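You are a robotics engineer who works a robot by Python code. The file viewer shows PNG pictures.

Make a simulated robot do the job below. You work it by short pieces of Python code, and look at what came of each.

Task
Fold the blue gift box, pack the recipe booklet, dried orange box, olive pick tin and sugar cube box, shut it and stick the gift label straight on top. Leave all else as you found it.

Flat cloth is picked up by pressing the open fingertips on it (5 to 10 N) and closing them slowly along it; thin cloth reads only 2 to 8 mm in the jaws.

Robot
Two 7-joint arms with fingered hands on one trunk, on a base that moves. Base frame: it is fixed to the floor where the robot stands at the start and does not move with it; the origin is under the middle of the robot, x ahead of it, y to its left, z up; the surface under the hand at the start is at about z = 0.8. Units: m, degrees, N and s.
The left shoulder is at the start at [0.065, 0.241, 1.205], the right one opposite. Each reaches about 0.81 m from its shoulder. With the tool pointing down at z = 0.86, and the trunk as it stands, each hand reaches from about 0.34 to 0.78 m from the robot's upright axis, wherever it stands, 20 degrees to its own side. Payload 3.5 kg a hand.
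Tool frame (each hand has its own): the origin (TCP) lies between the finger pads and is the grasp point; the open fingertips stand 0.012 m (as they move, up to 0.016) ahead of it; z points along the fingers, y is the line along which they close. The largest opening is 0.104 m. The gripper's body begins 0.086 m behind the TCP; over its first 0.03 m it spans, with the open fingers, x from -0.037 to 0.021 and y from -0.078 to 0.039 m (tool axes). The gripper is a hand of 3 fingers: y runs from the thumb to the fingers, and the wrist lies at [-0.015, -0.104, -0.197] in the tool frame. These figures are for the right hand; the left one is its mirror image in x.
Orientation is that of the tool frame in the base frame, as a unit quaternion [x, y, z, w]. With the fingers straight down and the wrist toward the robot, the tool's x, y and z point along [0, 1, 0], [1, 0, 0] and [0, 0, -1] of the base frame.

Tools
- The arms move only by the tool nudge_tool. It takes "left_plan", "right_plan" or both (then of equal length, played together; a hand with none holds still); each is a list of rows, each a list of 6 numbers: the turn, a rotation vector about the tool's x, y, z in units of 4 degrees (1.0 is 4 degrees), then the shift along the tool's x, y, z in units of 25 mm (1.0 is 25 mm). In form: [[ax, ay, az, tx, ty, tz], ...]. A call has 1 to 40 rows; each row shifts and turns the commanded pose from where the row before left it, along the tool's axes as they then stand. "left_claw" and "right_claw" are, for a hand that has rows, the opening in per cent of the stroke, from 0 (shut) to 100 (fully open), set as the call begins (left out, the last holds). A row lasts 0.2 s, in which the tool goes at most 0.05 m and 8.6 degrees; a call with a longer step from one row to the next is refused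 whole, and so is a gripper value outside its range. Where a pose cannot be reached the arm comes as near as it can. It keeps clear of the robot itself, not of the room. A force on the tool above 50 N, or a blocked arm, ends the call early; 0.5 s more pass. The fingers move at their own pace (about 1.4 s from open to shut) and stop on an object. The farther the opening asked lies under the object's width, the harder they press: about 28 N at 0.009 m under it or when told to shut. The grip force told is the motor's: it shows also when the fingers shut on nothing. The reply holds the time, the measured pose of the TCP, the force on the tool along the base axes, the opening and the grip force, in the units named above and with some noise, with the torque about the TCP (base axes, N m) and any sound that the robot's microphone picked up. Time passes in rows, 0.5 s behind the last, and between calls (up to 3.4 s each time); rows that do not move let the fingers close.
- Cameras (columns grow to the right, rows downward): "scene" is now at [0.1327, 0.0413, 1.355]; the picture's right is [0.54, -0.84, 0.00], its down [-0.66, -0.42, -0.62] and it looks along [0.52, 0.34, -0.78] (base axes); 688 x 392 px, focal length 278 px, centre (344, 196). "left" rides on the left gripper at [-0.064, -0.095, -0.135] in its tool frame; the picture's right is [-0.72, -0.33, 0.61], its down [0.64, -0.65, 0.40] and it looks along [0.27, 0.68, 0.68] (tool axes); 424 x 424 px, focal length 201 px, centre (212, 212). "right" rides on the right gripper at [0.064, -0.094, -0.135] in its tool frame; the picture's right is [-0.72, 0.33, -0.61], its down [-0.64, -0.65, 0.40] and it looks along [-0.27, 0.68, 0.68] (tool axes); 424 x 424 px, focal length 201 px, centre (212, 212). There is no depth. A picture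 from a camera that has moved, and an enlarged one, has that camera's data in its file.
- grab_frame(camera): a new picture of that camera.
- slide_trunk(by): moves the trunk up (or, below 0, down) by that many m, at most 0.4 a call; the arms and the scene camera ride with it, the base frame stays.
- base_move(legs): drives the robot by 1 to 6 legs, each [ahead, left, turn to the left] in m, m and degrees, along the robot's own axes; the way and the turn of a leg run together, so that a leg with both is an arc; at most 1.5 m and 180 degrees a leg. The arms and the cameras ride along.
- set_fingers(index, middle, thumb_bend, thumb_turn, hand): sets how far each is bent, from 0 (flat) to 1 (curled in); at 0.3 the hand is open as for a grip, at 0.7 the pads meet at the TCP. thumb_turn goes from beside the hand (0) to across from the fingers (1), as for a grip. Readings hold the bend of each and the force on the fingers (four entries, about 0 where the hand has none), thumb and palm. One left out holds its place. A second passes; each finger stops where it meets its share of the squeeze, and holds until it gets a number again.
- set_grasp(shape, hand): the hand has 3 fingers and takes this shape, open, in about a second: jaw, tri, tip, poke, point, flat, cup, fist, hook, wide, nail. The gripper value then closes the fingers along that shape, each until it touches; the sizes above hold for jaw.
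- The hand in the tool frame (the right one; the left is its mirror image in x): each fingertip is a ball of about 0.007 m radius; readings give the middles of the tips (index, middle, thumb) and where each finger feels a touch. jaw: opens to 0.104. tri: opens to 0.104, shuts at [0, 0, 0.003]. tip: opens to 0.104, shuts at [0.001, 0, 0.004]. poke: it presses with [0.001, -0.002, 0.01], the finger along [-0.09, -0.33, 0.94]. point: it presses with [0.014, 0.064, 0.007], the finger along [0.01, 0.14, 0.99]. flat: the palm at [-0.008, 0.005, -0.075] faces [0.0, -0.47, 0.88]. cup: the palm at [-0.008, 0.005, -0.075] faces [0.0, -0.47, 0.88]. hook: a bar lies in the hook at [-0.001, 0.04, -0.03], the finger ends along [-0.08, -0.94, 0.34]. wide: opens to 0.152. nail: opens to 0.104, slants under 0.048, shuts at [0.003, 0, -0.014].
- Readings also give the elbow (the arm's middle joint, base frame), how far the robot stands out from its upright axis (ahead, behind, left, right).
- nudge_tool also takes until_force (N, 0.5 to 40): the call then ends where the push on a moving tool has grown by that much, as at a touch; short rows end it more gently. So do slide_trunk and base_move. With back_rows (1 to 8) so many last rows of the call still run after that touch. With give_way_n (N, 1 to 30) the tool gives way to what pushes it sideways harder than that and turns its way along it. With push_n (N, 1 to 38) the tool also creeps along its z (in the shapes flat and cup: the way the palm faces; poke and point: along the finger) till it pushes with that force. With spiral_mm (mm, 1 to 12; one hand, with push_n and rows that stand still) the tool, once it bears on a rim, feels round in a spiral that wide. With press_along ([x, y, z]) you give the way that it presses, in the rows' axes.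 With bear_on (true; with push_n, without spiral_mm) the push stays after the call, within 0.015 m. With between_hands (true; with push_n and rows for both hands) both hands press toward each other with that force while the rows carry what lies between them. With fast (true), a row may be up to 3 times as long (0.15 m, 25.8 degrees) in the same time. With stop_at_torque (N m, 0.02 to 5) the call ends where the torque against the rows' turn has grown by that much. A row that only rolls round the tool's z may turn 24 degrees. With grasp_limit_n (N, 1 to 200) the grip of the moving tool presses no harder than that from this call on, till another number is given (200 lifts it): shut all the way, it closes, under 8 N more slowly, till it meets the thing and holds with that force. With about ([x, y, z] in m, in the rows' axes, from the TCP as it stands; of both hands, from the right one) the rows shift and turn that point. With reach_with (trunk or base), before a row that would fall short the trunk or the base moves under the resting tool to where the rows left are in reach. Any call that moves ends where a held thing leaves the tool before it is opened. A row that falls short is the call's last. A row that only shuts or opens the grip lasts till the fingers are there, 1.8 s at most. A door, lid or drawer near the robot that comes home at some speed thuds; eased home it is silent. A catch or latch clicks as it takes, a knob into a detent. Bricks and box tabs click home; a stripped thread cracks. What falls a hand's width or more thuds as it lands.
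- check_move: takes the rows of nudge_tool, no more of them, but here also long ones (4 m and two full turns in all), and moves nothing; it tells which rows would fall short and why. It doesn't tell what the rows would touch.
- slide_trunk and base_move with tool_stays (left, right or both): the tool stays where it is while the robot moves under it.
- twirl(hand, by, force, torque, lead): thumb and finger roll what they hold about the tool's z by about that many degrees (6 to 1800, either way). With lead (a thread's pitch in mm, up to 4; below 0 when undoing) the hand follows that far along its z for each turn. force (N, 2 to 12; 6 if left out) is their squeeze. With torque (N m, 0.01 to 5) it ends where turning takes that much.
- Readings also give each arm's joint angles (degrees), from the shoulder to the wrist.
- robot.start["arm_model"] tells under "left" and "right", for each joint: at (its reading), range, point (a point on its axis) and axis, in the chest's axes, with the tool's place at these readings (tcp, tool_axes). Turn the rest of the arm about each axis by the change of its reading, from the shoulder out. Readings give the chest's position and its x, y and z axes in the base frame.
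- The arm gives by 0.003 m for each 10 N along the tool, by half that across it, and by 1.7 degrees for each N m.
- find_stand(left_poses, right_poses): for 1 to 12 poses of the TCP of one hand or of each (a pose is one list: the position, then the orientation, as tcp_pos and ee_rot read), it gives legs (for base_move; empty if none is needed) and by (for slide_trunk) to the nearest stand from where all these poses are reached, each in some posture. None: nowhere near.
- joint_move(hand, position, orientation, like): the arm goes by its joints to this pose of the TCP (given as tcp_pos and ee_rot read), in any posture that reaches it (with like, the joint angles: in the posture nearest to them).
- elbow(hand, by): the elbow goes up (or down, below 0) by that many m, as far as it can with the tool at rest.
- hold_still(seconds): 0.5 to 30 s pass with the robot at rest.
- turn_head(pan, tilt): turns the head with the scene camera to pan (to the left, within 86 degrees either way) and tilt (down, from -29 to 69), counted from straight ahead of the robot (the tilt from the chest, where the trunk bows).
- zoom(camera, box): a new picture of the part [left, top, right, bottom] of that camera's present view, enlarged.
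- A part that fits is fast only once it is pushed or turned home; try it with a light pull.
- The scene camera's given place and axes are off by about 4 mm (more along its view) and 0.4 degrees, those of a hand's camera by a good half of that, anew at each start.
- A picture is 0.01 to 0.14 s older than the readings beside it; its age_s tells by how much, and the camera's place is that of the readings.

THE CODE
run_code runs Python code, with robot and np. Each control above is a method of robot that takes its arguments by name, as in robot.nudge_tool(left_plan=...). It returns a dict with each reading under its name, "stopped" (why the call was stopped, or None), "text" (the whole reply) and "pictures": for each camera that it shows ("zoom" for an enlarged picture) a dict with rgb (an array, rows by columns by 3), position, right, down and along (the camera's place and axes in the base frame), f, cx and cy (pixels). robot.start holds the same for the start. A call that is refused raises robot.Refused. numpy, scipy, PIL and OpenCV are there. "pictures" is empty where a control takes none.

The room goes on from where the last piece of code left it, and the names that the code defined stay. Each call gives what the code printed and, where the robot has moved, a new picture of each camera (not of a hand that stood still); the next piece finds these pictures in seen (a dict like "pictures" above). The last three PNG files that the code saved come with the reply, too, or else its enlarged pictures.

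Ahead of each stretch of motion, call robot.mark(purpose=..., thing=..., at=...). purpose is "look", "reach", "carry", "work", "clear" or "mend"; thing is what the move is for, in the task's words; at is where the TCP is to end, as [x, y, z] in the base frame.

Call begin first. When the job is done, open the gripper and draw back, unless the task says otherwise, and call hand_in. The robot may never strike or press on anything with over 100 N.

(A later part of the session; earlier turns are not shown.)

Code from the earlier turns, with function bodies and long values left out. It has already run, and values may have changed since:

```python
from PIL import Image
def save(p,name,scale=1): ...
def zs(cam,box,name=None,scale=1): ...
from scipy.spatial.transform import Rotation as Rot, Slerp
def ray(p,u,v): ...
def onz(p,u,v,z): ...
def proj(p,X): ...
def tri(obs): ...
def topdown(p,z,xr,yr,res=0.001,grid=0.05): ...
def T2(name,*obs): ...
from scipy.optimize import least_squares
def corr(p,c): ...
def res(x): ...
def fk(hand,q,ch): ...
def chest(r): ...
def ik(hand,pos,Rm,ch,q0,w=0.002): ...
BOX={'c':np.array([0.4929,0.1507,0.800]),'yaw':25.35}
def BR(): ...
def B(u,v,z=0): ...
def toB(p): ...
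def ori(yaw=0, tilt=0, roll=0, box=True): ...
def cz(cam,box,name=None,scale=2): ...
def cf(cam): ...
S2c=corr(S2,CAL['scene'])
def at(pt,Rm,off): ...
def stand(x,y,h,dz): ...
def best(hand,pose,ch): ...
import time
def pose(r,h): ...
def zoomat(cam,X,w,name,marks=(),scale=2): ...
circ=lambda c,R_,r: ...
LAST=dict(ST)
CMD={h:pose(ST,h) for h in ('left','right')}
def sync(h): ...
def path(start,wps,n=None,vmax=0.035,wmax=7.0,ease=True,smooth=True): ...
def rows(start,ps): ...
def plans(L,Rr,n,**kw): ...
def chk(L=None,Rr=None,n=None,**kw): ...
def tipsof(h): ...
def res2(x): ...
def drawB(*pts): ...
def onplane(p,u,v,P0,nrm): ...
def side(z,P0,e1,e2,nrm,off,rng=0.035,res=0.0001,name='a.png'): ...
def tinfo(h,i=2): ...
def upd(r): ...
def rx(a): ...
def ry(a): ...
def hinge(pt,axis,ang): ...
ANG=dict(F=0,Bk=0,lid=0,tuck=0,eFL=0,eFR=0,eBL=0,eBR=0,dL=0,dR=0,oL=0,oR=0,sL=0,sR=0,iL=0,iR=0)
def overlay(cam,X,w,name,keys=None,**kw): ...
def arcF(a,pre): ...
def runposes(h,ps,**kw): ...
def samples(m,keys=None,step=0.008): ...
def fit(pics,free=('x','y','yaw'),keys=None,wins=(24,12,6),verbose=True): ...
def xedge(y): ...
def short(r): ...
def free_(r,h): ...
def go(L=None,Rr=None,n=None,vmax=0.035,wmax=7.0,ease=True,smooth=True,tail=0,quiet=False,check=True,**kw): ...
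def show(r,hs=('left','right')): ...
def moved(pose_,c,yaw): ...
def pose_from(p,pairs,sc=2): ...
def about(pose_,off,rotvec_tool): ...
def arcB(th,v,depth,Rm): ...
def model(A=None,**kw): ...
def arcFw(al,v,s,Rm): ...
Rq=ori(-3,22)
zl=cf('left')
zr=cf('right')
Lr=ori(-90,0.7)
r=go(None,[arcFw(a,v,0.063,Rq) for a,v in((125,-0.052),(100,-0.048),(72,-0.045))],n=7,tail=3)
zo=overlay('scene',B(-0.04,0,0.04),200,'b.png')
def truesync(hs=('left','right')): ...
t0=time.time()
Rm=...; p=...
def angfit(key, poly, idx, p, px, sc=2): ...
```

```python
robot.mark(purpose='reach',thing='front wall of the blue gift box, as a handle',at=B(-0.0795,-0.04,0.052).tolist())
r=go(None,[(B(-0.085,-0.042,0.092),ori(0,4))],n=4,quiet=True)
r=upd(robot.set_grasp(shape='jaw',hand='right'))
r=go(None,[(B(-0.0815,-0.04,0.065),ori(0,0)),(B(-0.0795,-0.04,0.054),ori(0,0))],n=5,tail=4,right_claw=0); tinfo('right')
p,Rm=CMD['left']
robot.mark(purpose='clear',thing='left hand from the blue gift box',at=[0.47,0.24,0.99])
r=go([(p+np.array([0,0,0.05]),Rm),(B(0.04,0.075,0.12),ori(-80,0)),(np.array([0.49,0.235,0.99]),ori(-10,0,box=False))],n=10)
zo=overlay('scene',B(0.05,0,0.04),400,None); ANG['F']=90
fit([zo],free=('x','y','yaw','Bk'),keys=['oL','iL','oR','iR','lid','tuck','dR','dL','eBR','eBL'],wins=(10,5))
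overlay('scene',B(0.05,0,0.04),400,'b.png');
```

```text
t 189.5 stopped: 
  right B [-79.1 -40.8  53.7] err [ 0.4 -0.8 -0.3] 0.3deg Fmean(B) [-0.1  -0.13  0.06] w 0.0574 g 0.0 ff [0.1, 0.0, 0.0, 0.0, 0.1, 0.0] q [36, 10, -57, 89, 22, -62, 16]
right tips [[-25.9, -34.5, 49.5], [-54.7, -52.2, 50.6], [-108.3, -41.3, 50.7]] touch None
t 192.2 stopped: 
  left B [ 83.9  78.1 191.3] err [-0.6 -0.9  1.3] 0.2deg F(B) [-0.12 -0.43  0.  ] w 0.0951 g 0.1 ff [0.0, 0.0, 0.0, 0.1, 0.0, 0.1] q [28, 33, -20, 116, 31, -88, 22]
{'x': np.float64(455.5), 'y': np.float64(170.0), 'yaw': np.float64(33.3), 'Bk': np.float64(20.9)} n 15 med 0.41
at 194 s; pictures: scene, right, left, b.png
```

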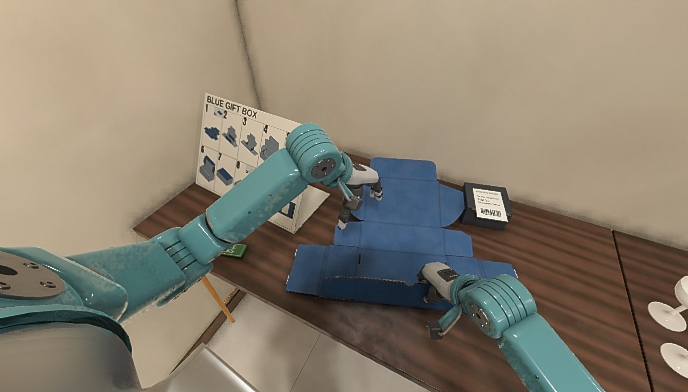

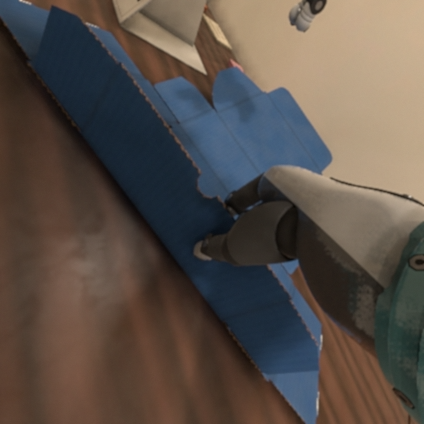

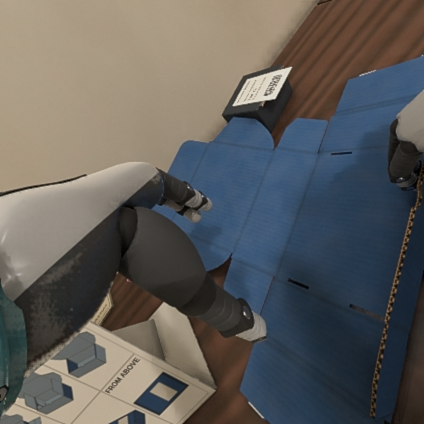

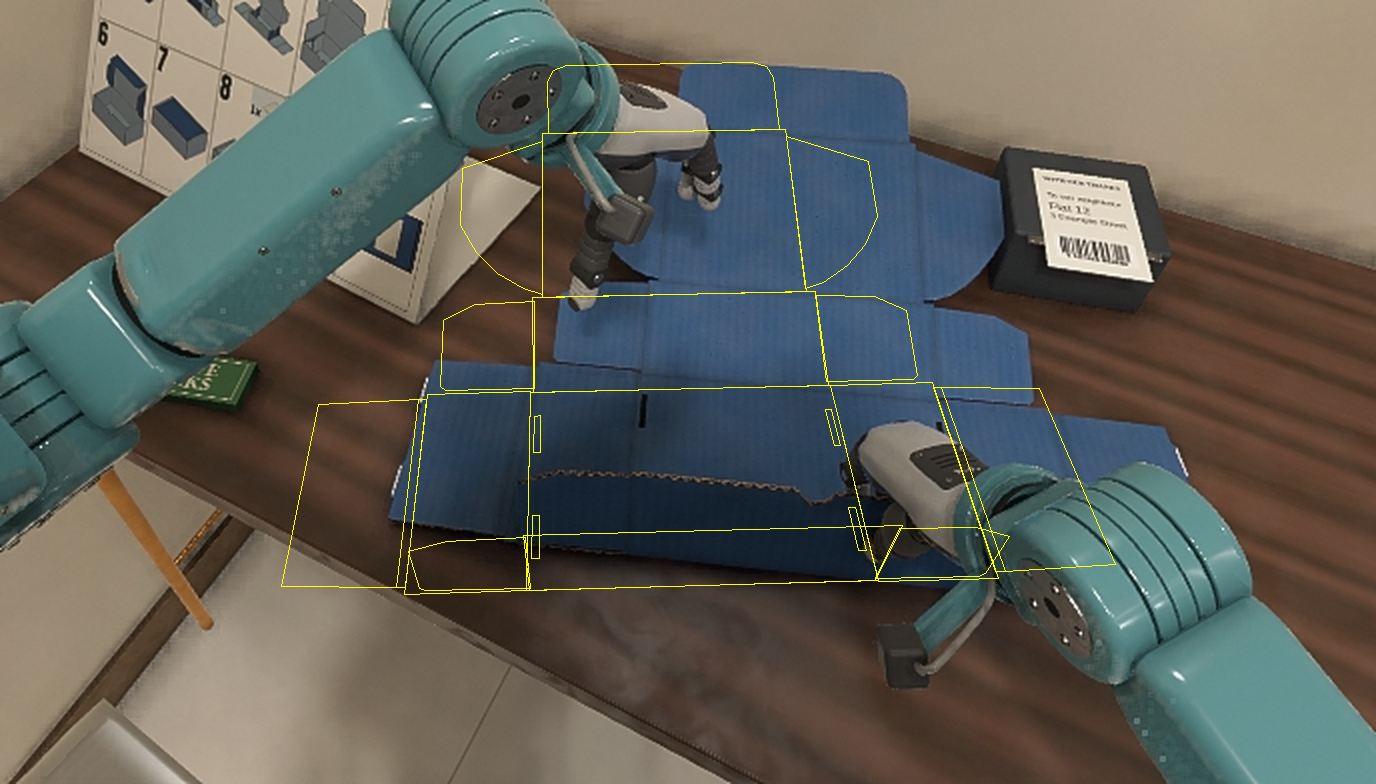

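```python
r=upd(robot.hold_still(seconds=0.5)); print(r['right_fingertips'],r.get('right_touch'),r['right_finger forces'],r['right_gripper_width'],r['right_gripper_force'],r['right_mean force'],r['right_torque'],r['right_bend'])
pose_from(zo,[((-.071,.2826),(388,517)),((.071,.2826),(435,361)),((.071,-.2826),(1165,426))])
zo=overlay('scene',B(0.05,0,0.04),400,None)
ANG.update(F=95,Bk=25)
fit([zo],free=('x','y','yaw','Bk'),keys=['oL','iL','oR','iR','lid','tuck','dR','dL','eBR','eBL'],wins=(20,10,5))
zo=overlay('scene',B(0.05,0,0.04),400,'b.png'); tinfo('right')
overlay('left',B(-0.08,0,0.04),200,'a.png',keys=['F','eFR','eFL','base']);
```

```text
[[0.0056, 0.0176, 0.0021], [-0.0113, 0.0082, 0.0092], [0.0016, 0.0019, 0.0032]] [[0.0065, 0.0122, -0.0005], [-0.0113, 0.0052, 0.007], [-0.001, 0.0063, 0.0045]] [0.4, 25.3, 0.0, 0.0, 24.8, 0.1] 0.0 27.8 [0.23, 1.1, 0.58] [0.06, -0.06, 0.23] [0.63, 0.65, 0.7, 1.0]
{'x': np.float64(511.7), 'y': np.float64(86.4), 'yaw': np.float64(24.7), 'Bk': np.float64(18.9)} n 53 med 0.37
right tips [[-60.4, -8.0, 52.1], [-64.1, -27.0, 44.9], [-74.1, -16.7, 50.9]] touch [[-65.9, -8.9, 54.7], [-67.0, -27.9, 47.1], [-69.1, -17.8, 49.6]]
at 199 s; pictures: scene, b.png, a.png
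```

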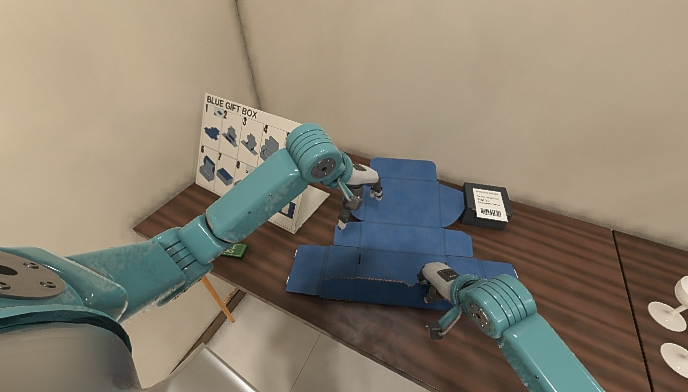

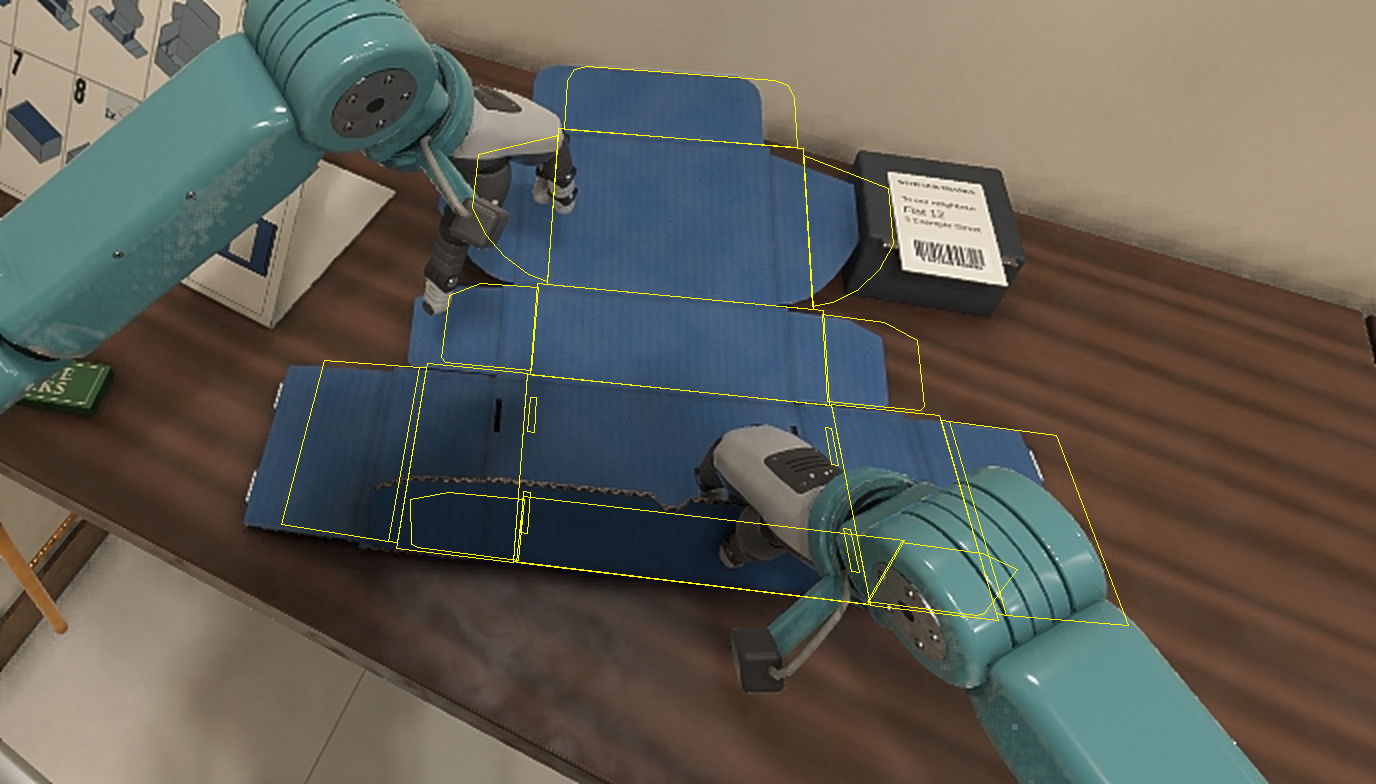

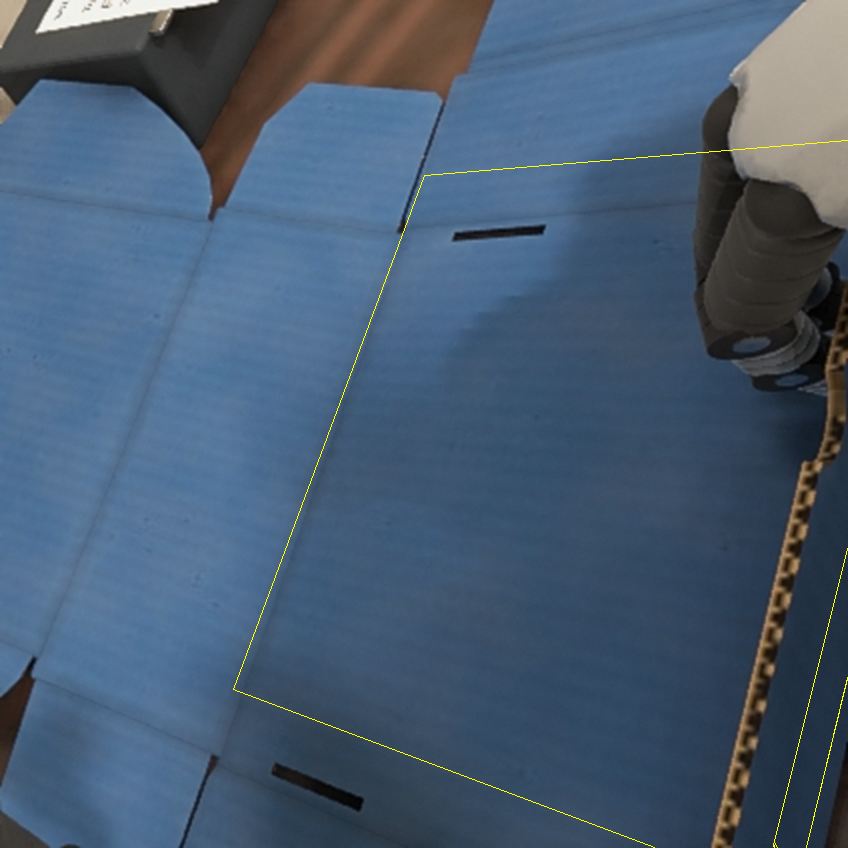

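```python
pose_from(zo,[((-.071,.2826),(245,523)),((.071,.2826),(290,366)),((.071,-.2826),(1021,432))]); print(BOX)
ANG.update(F=98,Bk=20,V=1)
zl=cf('left')
fit([zo,zl],free=('x','y','yaw','Bk','V'),keys=['oL','iL','oR','iR','lid','tuck','dR','dL','eBR','eBL'],wins=(20,10,5))
zo=overlay('scene',B(0.05,0,0.04),400,'b.png'); tinfo('right')
sc=cf('scene')
a=topdown(S2c,0.872,(0.68,0.92),(-0.16,0.1),0.0005); b=topdown(sc,0.872,(0.68,0.92),(-0.16,0.1),0.0005)
Image.fromarray(np.hstack([a,b])).save('a.png')
```

```text
{'c': array([0.49847339, 0.10868322, 0.8       ]), 'yaw': np.float64(25.23661293558461)}
{'x': np.float64(499.4), 'y': np.float64(108.4), 'yaw': np.float64(25.6), 'Bk': np.float64(19.3), 'V': np.float64(3.5)} n 163 med 0.47
right tips [[-58.9, -32.2, 52.1], [-62.9, -51.0, 44.9], [-72.8, -40.6, 50.9]] touch [[-64.4, -32.9, 54.7], [-65.8, -51.9, 47.1], [-67.8, -41.8, 49.6]]
at 203 s; pictures: b.png, a.png
```

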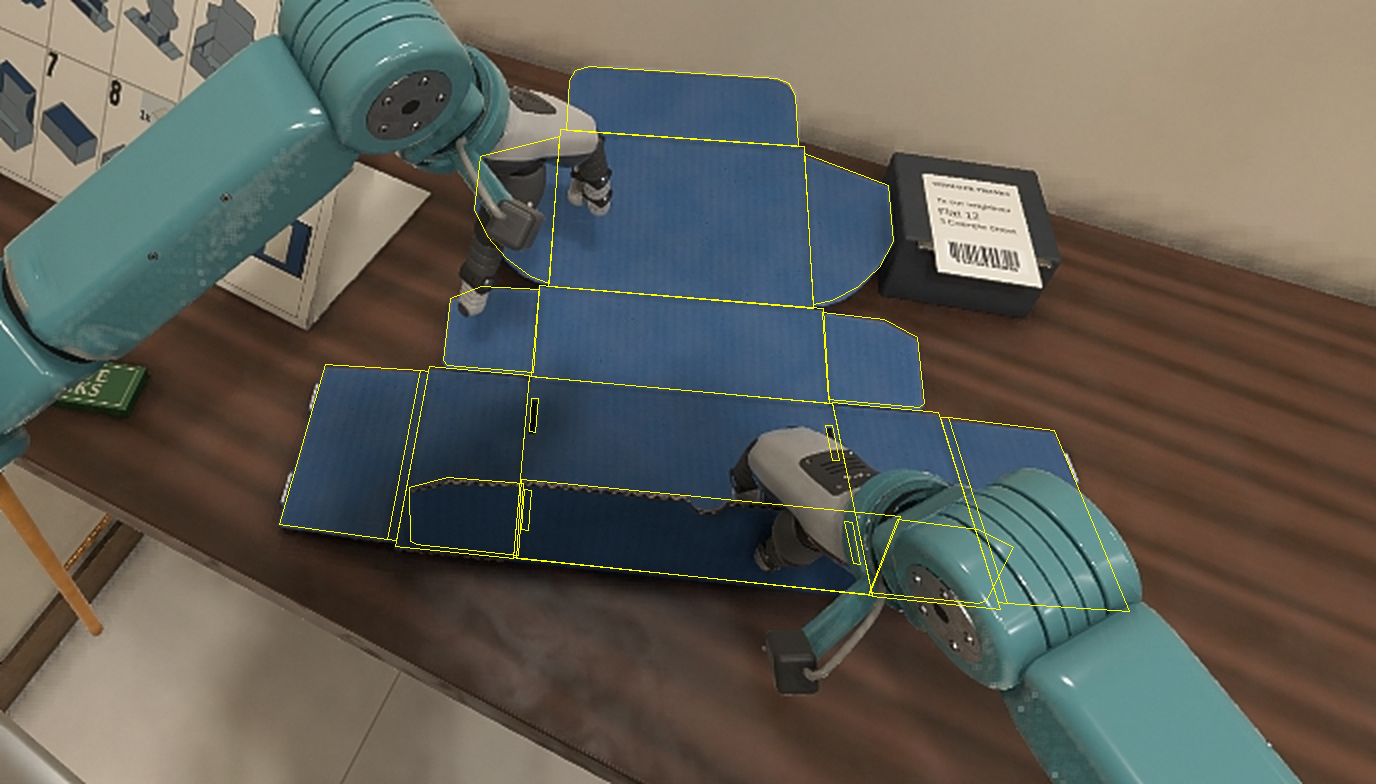

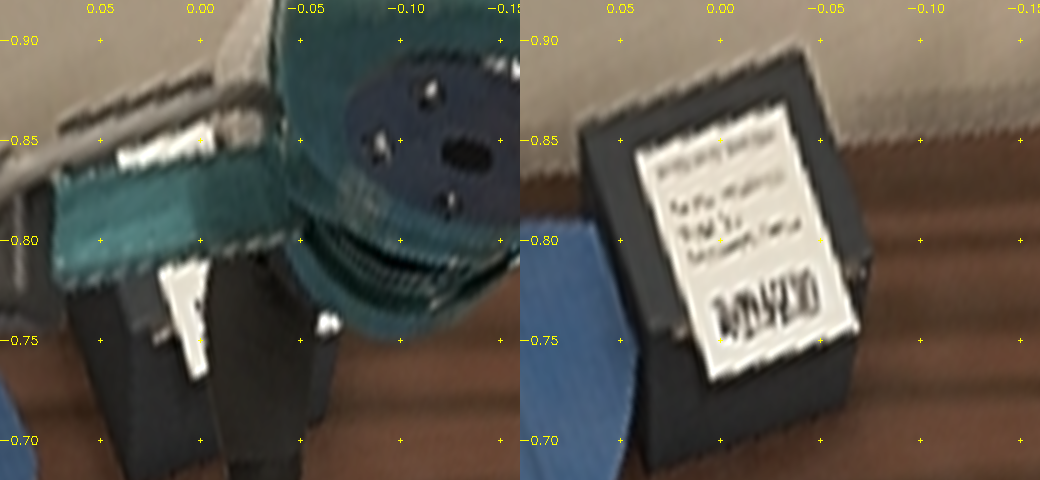

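```python
sync('right'); sync('left')
mid=moved(CMD['right'],(0.455,0.098),24.0); tgt=moved(CMD['right'],(0.41,0.085),20.0); tgt=(tgt[0]-[0,0,0.008],tgt[1])
robot.mark(purpose='carry',thing='blue gift box blank to the front of the table',at=tgt[0].tolist())
r=go(None,[mid,tgt],n=9)
BOX['c'][:2]=(0.41,0.085); BOX['yaw']=20.0; ANG.update(V=0,Bk=24)
r=upd(robot.set_grasp(shape='nail',hand='left'))
zo=overlay('scene',B(0.05,0,0.04),420,None); zl=cf('left')
fit([zo,zl],free=('x','y','yaw','Bk'),keys=['oL','iL','oR','iR','lid','tuck','dR','dL','eBR','eBL'],wins=(40,20,10,5))
zo=overlay('scene',B(0.05,0,0.04),420,'b.png'); tinfo('right'); print(r['right_finger forces'])
```

```text
t 206.1 stopped: 
  right B [-170.7  -16.1   45.9] err [-2.1  1.5 -0.2] 0.5deg F(B) [ 0.62  0.14 -0.3 ] w 0.0 g 27.8 ff [6.2, 18.9, 0.0, 0.0, 25.2, 0.0] q [21, 16, -60, 110, 6, -70, 28]
{'x': np.float64(438.5), 'y': np.float64(56.6), 'yaw': np.float64(14.6), 'Bk': np.float64(21.9)} n 52 med 1.26
right tips [[-77.8, -2.2, 44.2], [-83.9, -22.1, 40.0], [-91.9, -10.8, 43.8]] touch [[-81.2, -0.2, 44.3], [-87.4, -21.5, 40.8], [-87.6, -12.2, 43.4]]
[7.1, 18.8, 0.1, 0.0, 25.7, 0.0]
at 209 s; pictures: scene, right, b.png
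```

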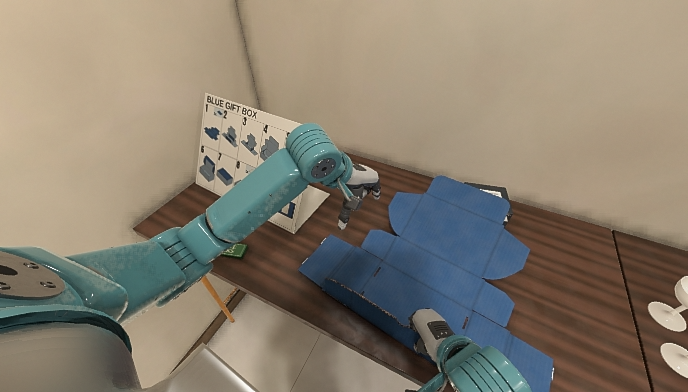

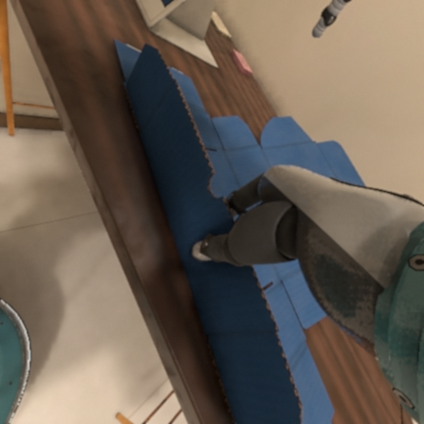

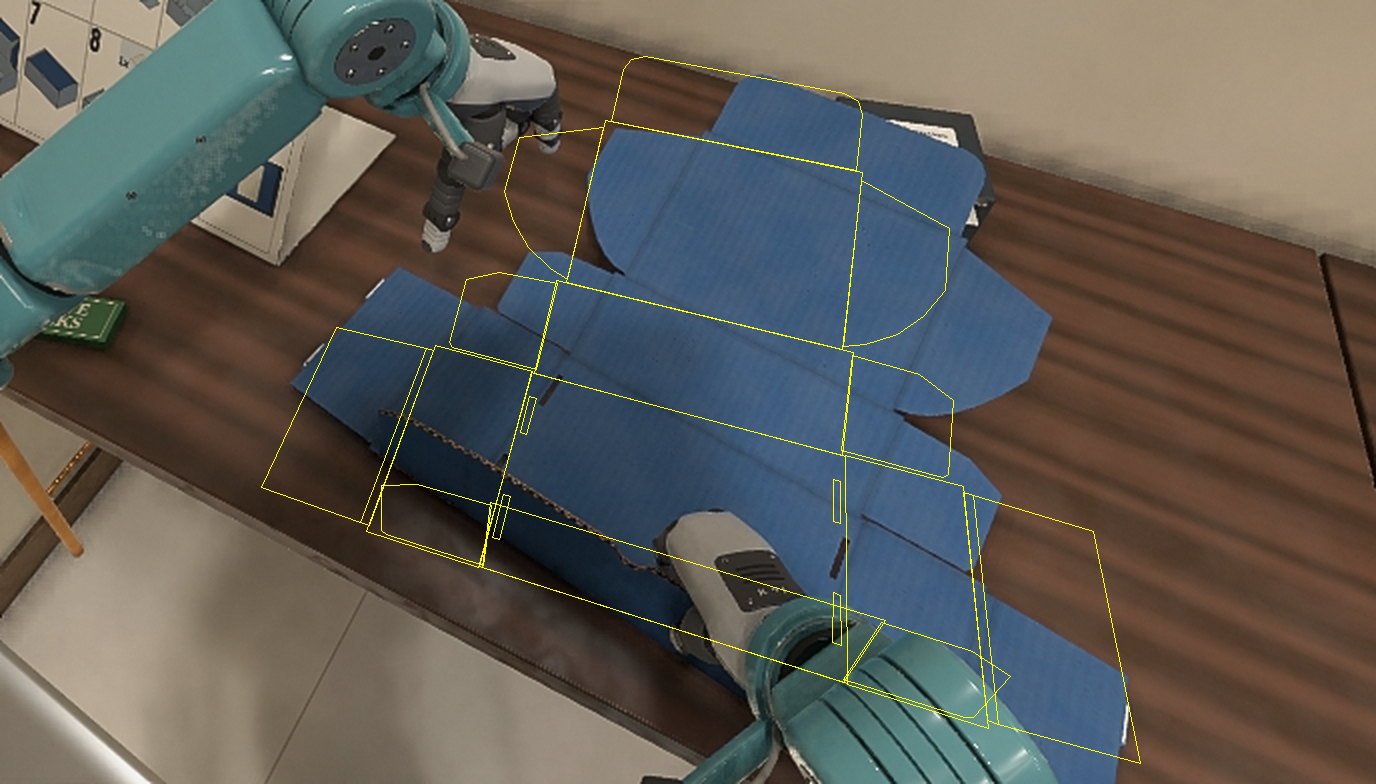

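```python
pose_from(zo,[((-.071,.2826),(290,383)),((.071,.2826),(400,266)),((.071,-.2826),(1128,675))]); print(BOX)
ANG.update(V=0,Bk=24,F=95)
FLAT=['oL','iL','oR','iR','lid','tuck','dR','dL','eBR','eBL']
fit([zo,zl],free=('x','y','yaw','Bk'),keys=FLAT,wins=(20,10,5))
zo=overlay('scene',B(0.05,0,0.04),460,'b.png'); tinfo('right')
def overh():
    for n,pt in dict(baseFL=(-.078,.1185),wingL=(-.071,.2826),baseFR=(-.078,-.1185),wingR=(-.071,-.2826)).items():
        q=B(*pt); print(n,np.round(q[:2],3),'overhang',round(xedge(q[1])-q[0],3),end='; ')
    print()
overh(); print(LAST['right_fingertips'])
```

```text
{'c': array([0.43257065, 0.06087474, 0.8       ]), 'yaw': np.float64(-2.858183896137522)}
{'x': np.float64(432.6), 'y': np.float64(61.1), 'yaw': np.float64(-2.8), 'Bk': np.float64(22.6)} n 189 med 0.51
right tips [[-67.4, -29.7, 44.2], [-67.4, -50.5, 40.0], [-78.4, -42.0, 43.8]] touch [[-71.3, -28.7, 44.3], [-70.8, -51.0, 40.8], [-73.9, -42.1, 43.4]]
baseFL [0.361 0.183] overhang -0.071; wingL [0.376 0.347] overhang -0.102; baseFR [ 0.349 -0.053] overhang -0.036; wingR [ 0.348 -0.218] overhang -0.018; 
[[0.0049, 0.0181, 0.0019], [-0.0112, 0.0049, 0.0059], [0.0023, 0.0018, 0.0021]]
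at 211 s; pictures: b.png
```

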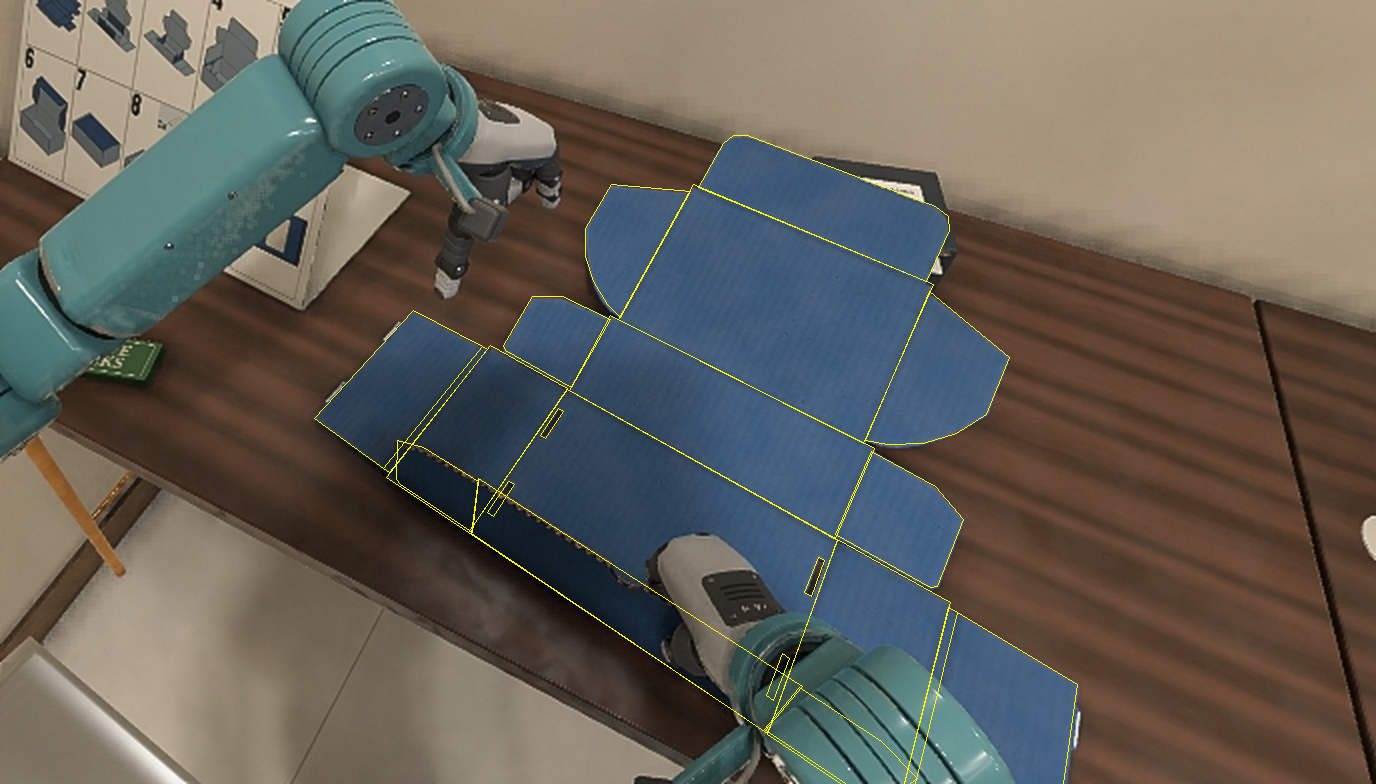

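```python
sync('right'); sync('left')
tgt=moved(CMD['right'],(0.412,0.095),-11.0)
robot.mark(purpose='carry',thing='blue gift box blank, right wing over the table edge',at=tgt[0].tolist())
old=dict(c=BOX['c'].copy(),yaw=BOX['yaw'])
BOX['c'][:2]=(0.412,0.095); BOX['yaw']=-11.0
Lh=(B(0.0,0.243,0.05),ori(-30,0.5))
try:
    r=go([(np.array([0.46,0.31,0.93]),ori(-20,0.5)),Lh],[tgt],n=8)
except RuntimeError as e:
    print(e); BOX.update(old); raise
zo=overlay('scene',B(0.05,0,0.04),460,None); zl=cf('left')
fit([zo,zl],free=('x','y','yaw','Bk'),keys=FLAT,wins=(30,15,5)); overh()
zo=overlay('scene',B(0.05,0,0.04),460,'b.png'); tinfo('right'); tinfo('left')
```

```text
t 213.5 stopped: 
  left B [  0.9 244.8  48.6] err [ 0.9  1.8 -1.4] 0.1deg F(B) [ 0.02 -0.61 -0.1 ] w 0.0975 g 0.0 ff [0.0, 0.0, 0.1, 0.0, 0.1, 0.0] q [14, 44, -14, 90, 66, -58, -37]
  right B [-78.  -44.7  45.1] err [ 0.3  0.3 -0.8] 0.2deg F(B) [-0.14  0.18 -1.  ] w 0.0 g 28.3 ff [10.7, 18.0, 0.0, 0.1, 28.4, 0.0] q [18, 6, -64, 106, -7, -76, 38]
{'x': np.float64(415.1), 'y': np.float64(87.8), 'yaw': np.float64(-15.5), 'Bk': np.float64(23.3)} n 183 med 0.43
baseFL [0.372 0.223] overhang -0.085; wingL [0.422 0.379] overhang -0.151; baseFR [ 0.308 -0.005] overhang 0.0; wingR [ 0.271 -0.165] overhang 0.053; 
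right tips [[-67.6, -27.6, 42.4], [-67.7, -50.2, 40.8], [-79.4, -41.7, 43.0]] touch [[-71.8, -28.3, 42.8], [-72.2, -50.0, 40.3], [-75.2, -43.0, 42.8]]
left tips [[28.8, 225.5, 47.8], [-23.4, 260.5, 95.8], [-76.9, 275.5, 47.0]] touch None
at 215 s; pictures: scene, right, left, b.png
```

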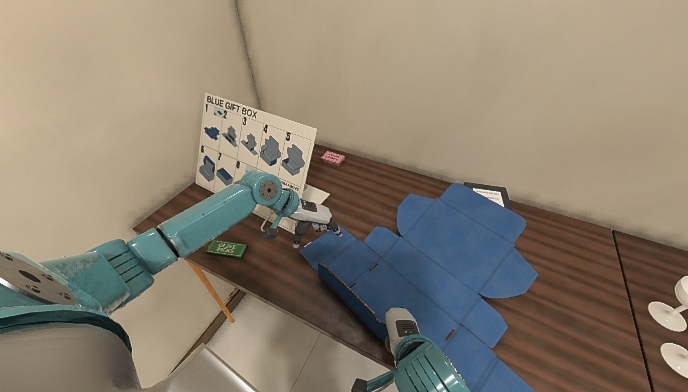

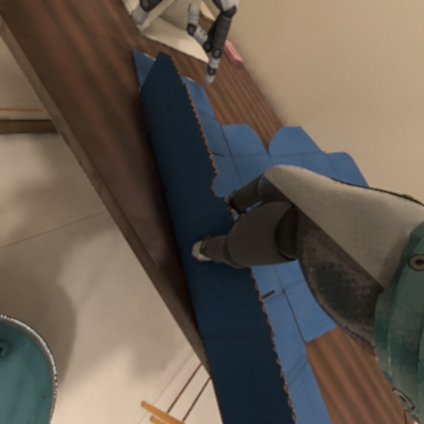

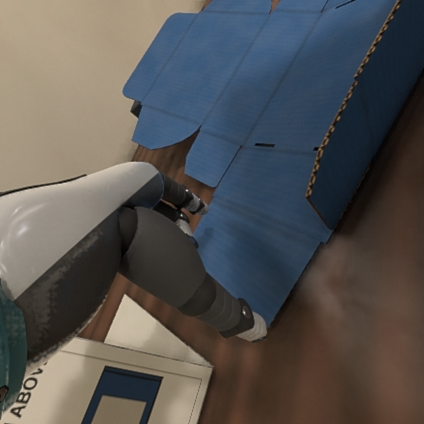

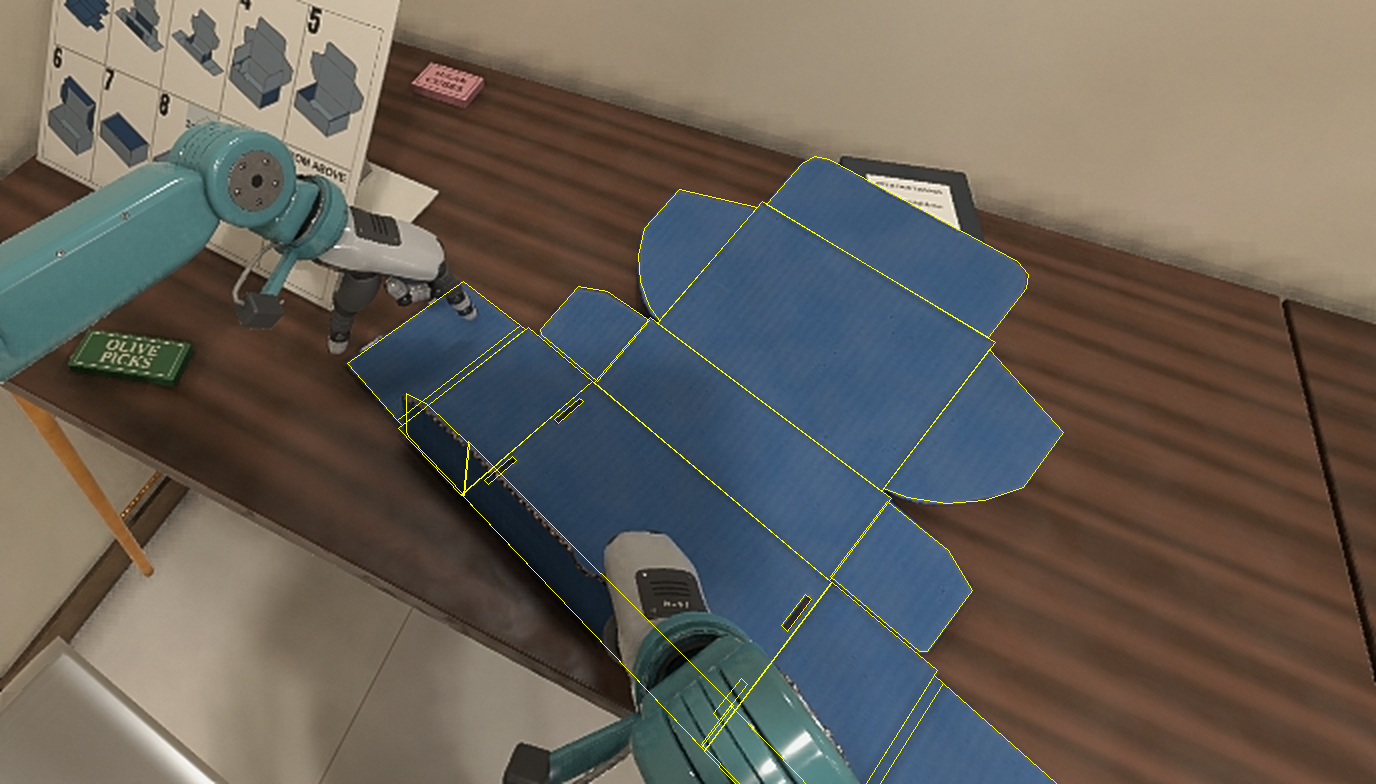

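```python
robot.mark(purpose='work',thing='hold the blue gift box down by its left wing',at=B(0,0.243,0.012).tolist())
Lr=ori(-28,0.0)
r=go([(B(0.0,0.243,0.028),Lr),(B(0.0,0.243,0.017),Lr)],n=4,quiet=True,check=False)
r=go([(B(0.0,0.243,0.013),Lr)],n=1,ease=False,tail=4,push_n=18,bear_on=True,check=False); tinfo('left')
IN=np.array([0.0016,0.0295,-0.0137])
def arcL(al,s,Rm,v=-0.14,gap=0.0):
    a=np.radians(al); d=0.010+gap
    return at(B(0.079+s*np.cos(a)+d*np.sin(a),v,0.0025+s*np.sin(a)-d*np.cos(a)),Rm,IN)
robot.mark(purpose='reach',thing='lid of the blue gift box, behind its right dust flap',at=arcL(23.3,0.2,ori(8,-5))[0].tolist())
p,Rm=CMD['right']
r=go(None,[(p+np.array([0,0,0.002]),Rm),(p+np.array([0,0,0.012]),Rm),(p+np.array([0.01,-0.005,0.06]),Rm),(B(0.10,-0.12,0.15),ori(22,0)),at(B(0.285,-0.143,0.15),ori(10,-5),IN)],n=14,right_claw=45)
r=upd(robot.set_grasp(shape='nail',hand='right'))
robot.turn_head(pan=6,tilt=52)
hook=[arcL(23.3,0.228,ori(8,-5),gap=0.003),arcL(23.3,0.2,ori(8,-5),gap=0.002)]
pull=[arcL(45,0.196,ori(10,0)),arcL(70,0.194,ori(14,0)),arcL(95,0.193,ori(18,-5)),arcL(120,0.193,ori(22,-12)),arcL(143,0.193,ori(25,-15))]
chk(None,hook+pull,n=30)
zo=overlay('scene',B(0.05,0,0.04),460,None); zl=cf('left')
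fit([zo,zl],free=('x','y','yaw','Bk'),keys=FLAT,wins=(15,5)); overh()
zo=overlay('scene',B(0.05,0,0.04),460,'b.png')
```

```text
t 218.4 stopped: 
  left B [  0.9 244.5   9.5] err [ 0.9  1.5 -3.5] 0.2deg Fmean(B) [-3.47 -1.44 17.13] w 0.0965 g 0.0 ff [8.3, 0.0, 0.1, 0.0, 10.8, 0.0] q [21, 38, -19, 76, 67, -56, -47]
left tips [[51.8, 217.6, 8.3], [1.6, 254.7, 56.7], [-53.8, 272.0, 8.2]] touch [[51.9, 217.4, 2.8], None, [-55.6, 272.4, 2.1]]
t 222.5 stopped: 
  right B [ 255.3 -149.1  139.2] err [0.1 0.8 0.3] 0.6deg F(B) [ 0.42 -0.4   0.7 ] w 0.0473 g 0.1 ff [0.0, 0.0, 0.1, 0.0, 0.0, 0.0] q [53, 6, -37, 65, 13, -78, 36]
every row is in reach
right fingertips at the last pose, as now bent (base frame): [[0.334, -0.028, 0.905], [0.291, -0.044, 0.969], [0.223, -0.046, 0.936]]
{'x': np.float64(421.2), 'y': np.float64(87.4), 'yaw': np.float64(-14.2), 'Bk': np.float64(21.4)} n 178 med 0.34
baseFL [0.375 0.221] overhang -0.088; wingL [0.422 0.379] overhang -0.151; baseFR [ 0.317 -0.008] overhang -0.008; wingR [ 0.283 -0.169] overhang 0.041;
at 227 s; pictures: scene, right, left, b.png
```

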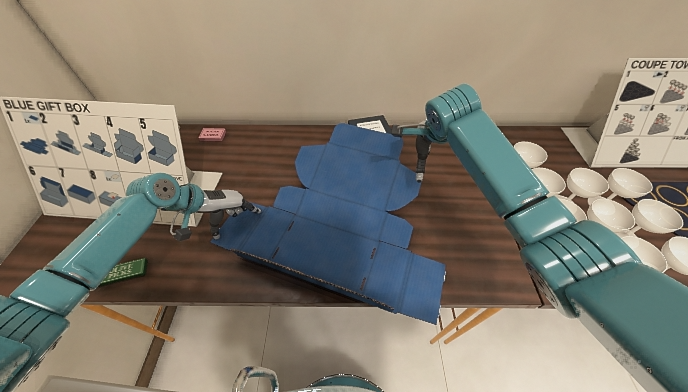

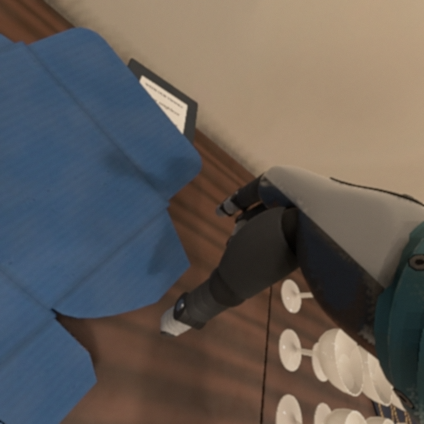

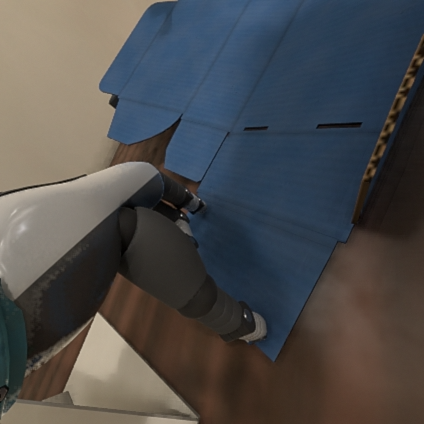

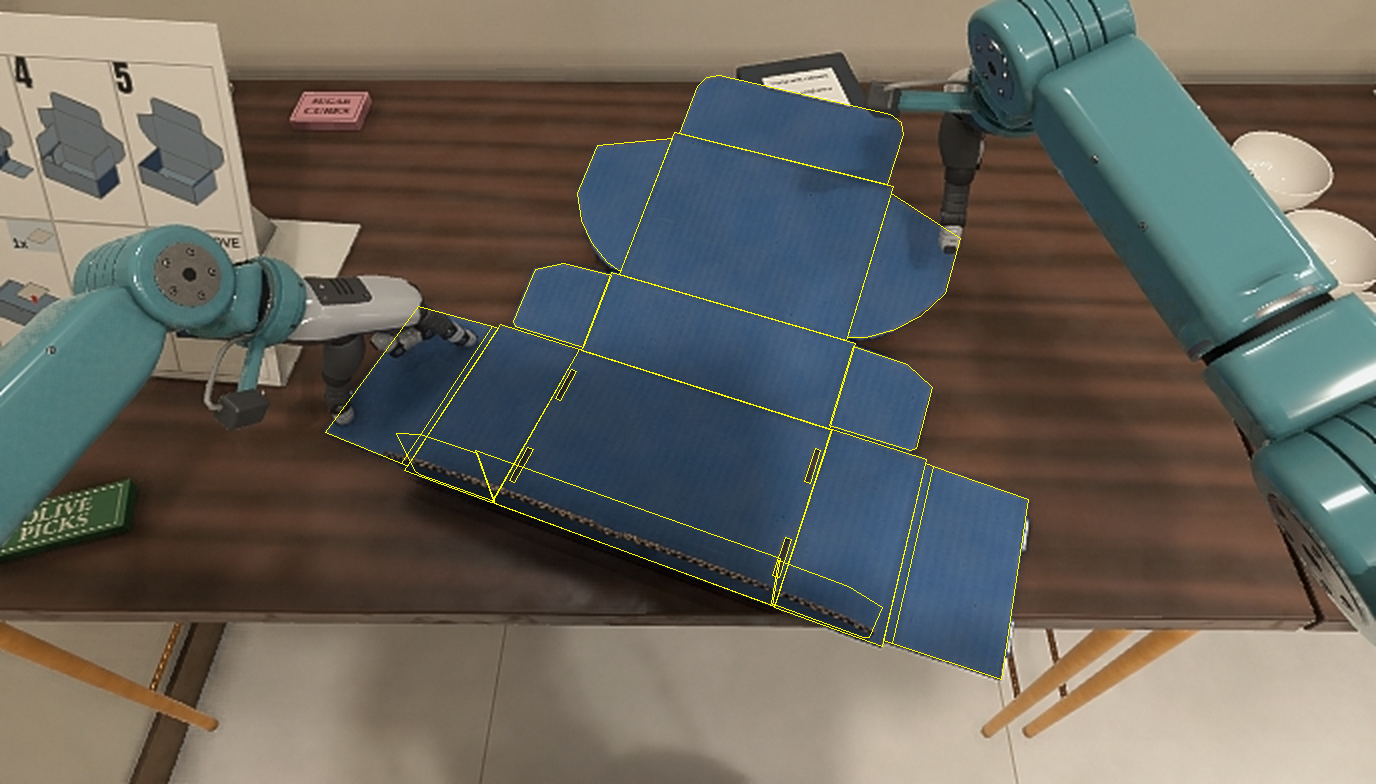

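```python
ANG['F']=80; a0=ANG['Bk']
r=go(None,[arcL(a0,0.232,ori(8,-5),gap=0.004)],n=9,right_claw=43,tail=1); tinfo('right')
r=go(None,[arcL(a0,0.199,ori(8,-5),gap=0.003)],n=4); tinfo('right')
robot.mark(purpose='work',thing='fold the back wall up with the lid',at=arcL(95,0.193,ori(18,-5))[0].tolist())
r=go(None,[arcL(32,0.198,ori(9,-3)),arcL(45,0.196,ori(10,0)),arcL(58,0.195,ori(12,0)),arcL(70,0.194,ori(14,0)),arcL(83,0.193,ori(16,-2)),arcL(95,0.193,ori(18,-5))],n=12,tail=3); tinfo('right')
ANG.update(Bk=90,lid=7,dR=3)
zo=overlay('scene',B(0.05,0,0.1),460,None); zl=cf('left')
fit([zo,zl],free=('x','y','yaw','Bk','lid'),keys=['oL','iL','oR','iR','lid','tuck','dL','eBR','eBL'],wins=(20,10,5))
zo=overlay('scene',B(0.05,0,0.1),460,'b.png'); overlay('left',B(0.08,0.0,0.1),424,'a.png');
```

```text
t 231.4 stopped: 
  right B [ 269.2 -148.    64.7] err [-0.8 -2.2  1.5] 0.3deg F(B) [0.36 0.61 0.2 ] w 0.0436 g 0.0 ff [0.1, 0.0, 0.1, 0.0, 0.0, 0.1] q [58, -1, -37, 36, 11, -57, 34]
right tips [[298.0, -143.3, 76.0], [271.3, -157.8, 111.7], [241.3, -151.2, 82.6]] touch None
t 232.9 stopped: 
  right B [ 241.3 -146.5   51.7] err [ 2.4 -0.7 -0.4] 0.4deg F(B) [ 2.02 -2.69  1.7 ] w 0.0445 g 0.0 ff [1.4, 2.2, 0.1, 0.0, 0.1, 0.0] q [50, 2, -38, 50, 8, -62, 39]
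right tips [[271.7, -140.7, 63.1], [243.2, -155.5, 98.8], [213.2, -149.4, 69.5]] touch [[272.5, -141.4, 68.8], [271.4, -152.3, 72.4], None]
t 236.5 stopped: 
  right B [  44.6 -150.5  185.5] err [1.1 0.5 0.9] 0.7deg Fmean(B) [ 0.61 -0.3   2.94] w 0.0433 g 0.3 ff [0.2, 2.2, 0.0, 0.0, 0.0, 0.1] q [34, 12, -44, 119, 9, -107, 45]
right tips [[73.6, -141.0, 197.5], [47.8, -158.3, 231.8], [17.4, -158.2, 203.1]] touch [None, [64.2, -152.4, 207.8], None]
{'x': np.float64(417.7), 'y': np.float64(88.9), 'yaw': np.float64(-15.6), 'Bk': np.float64(89.2), 'lid': np.float64(5.5)} n 109 med 0.39
at 240 s; pictures: scene, right, b.png, a.png
```

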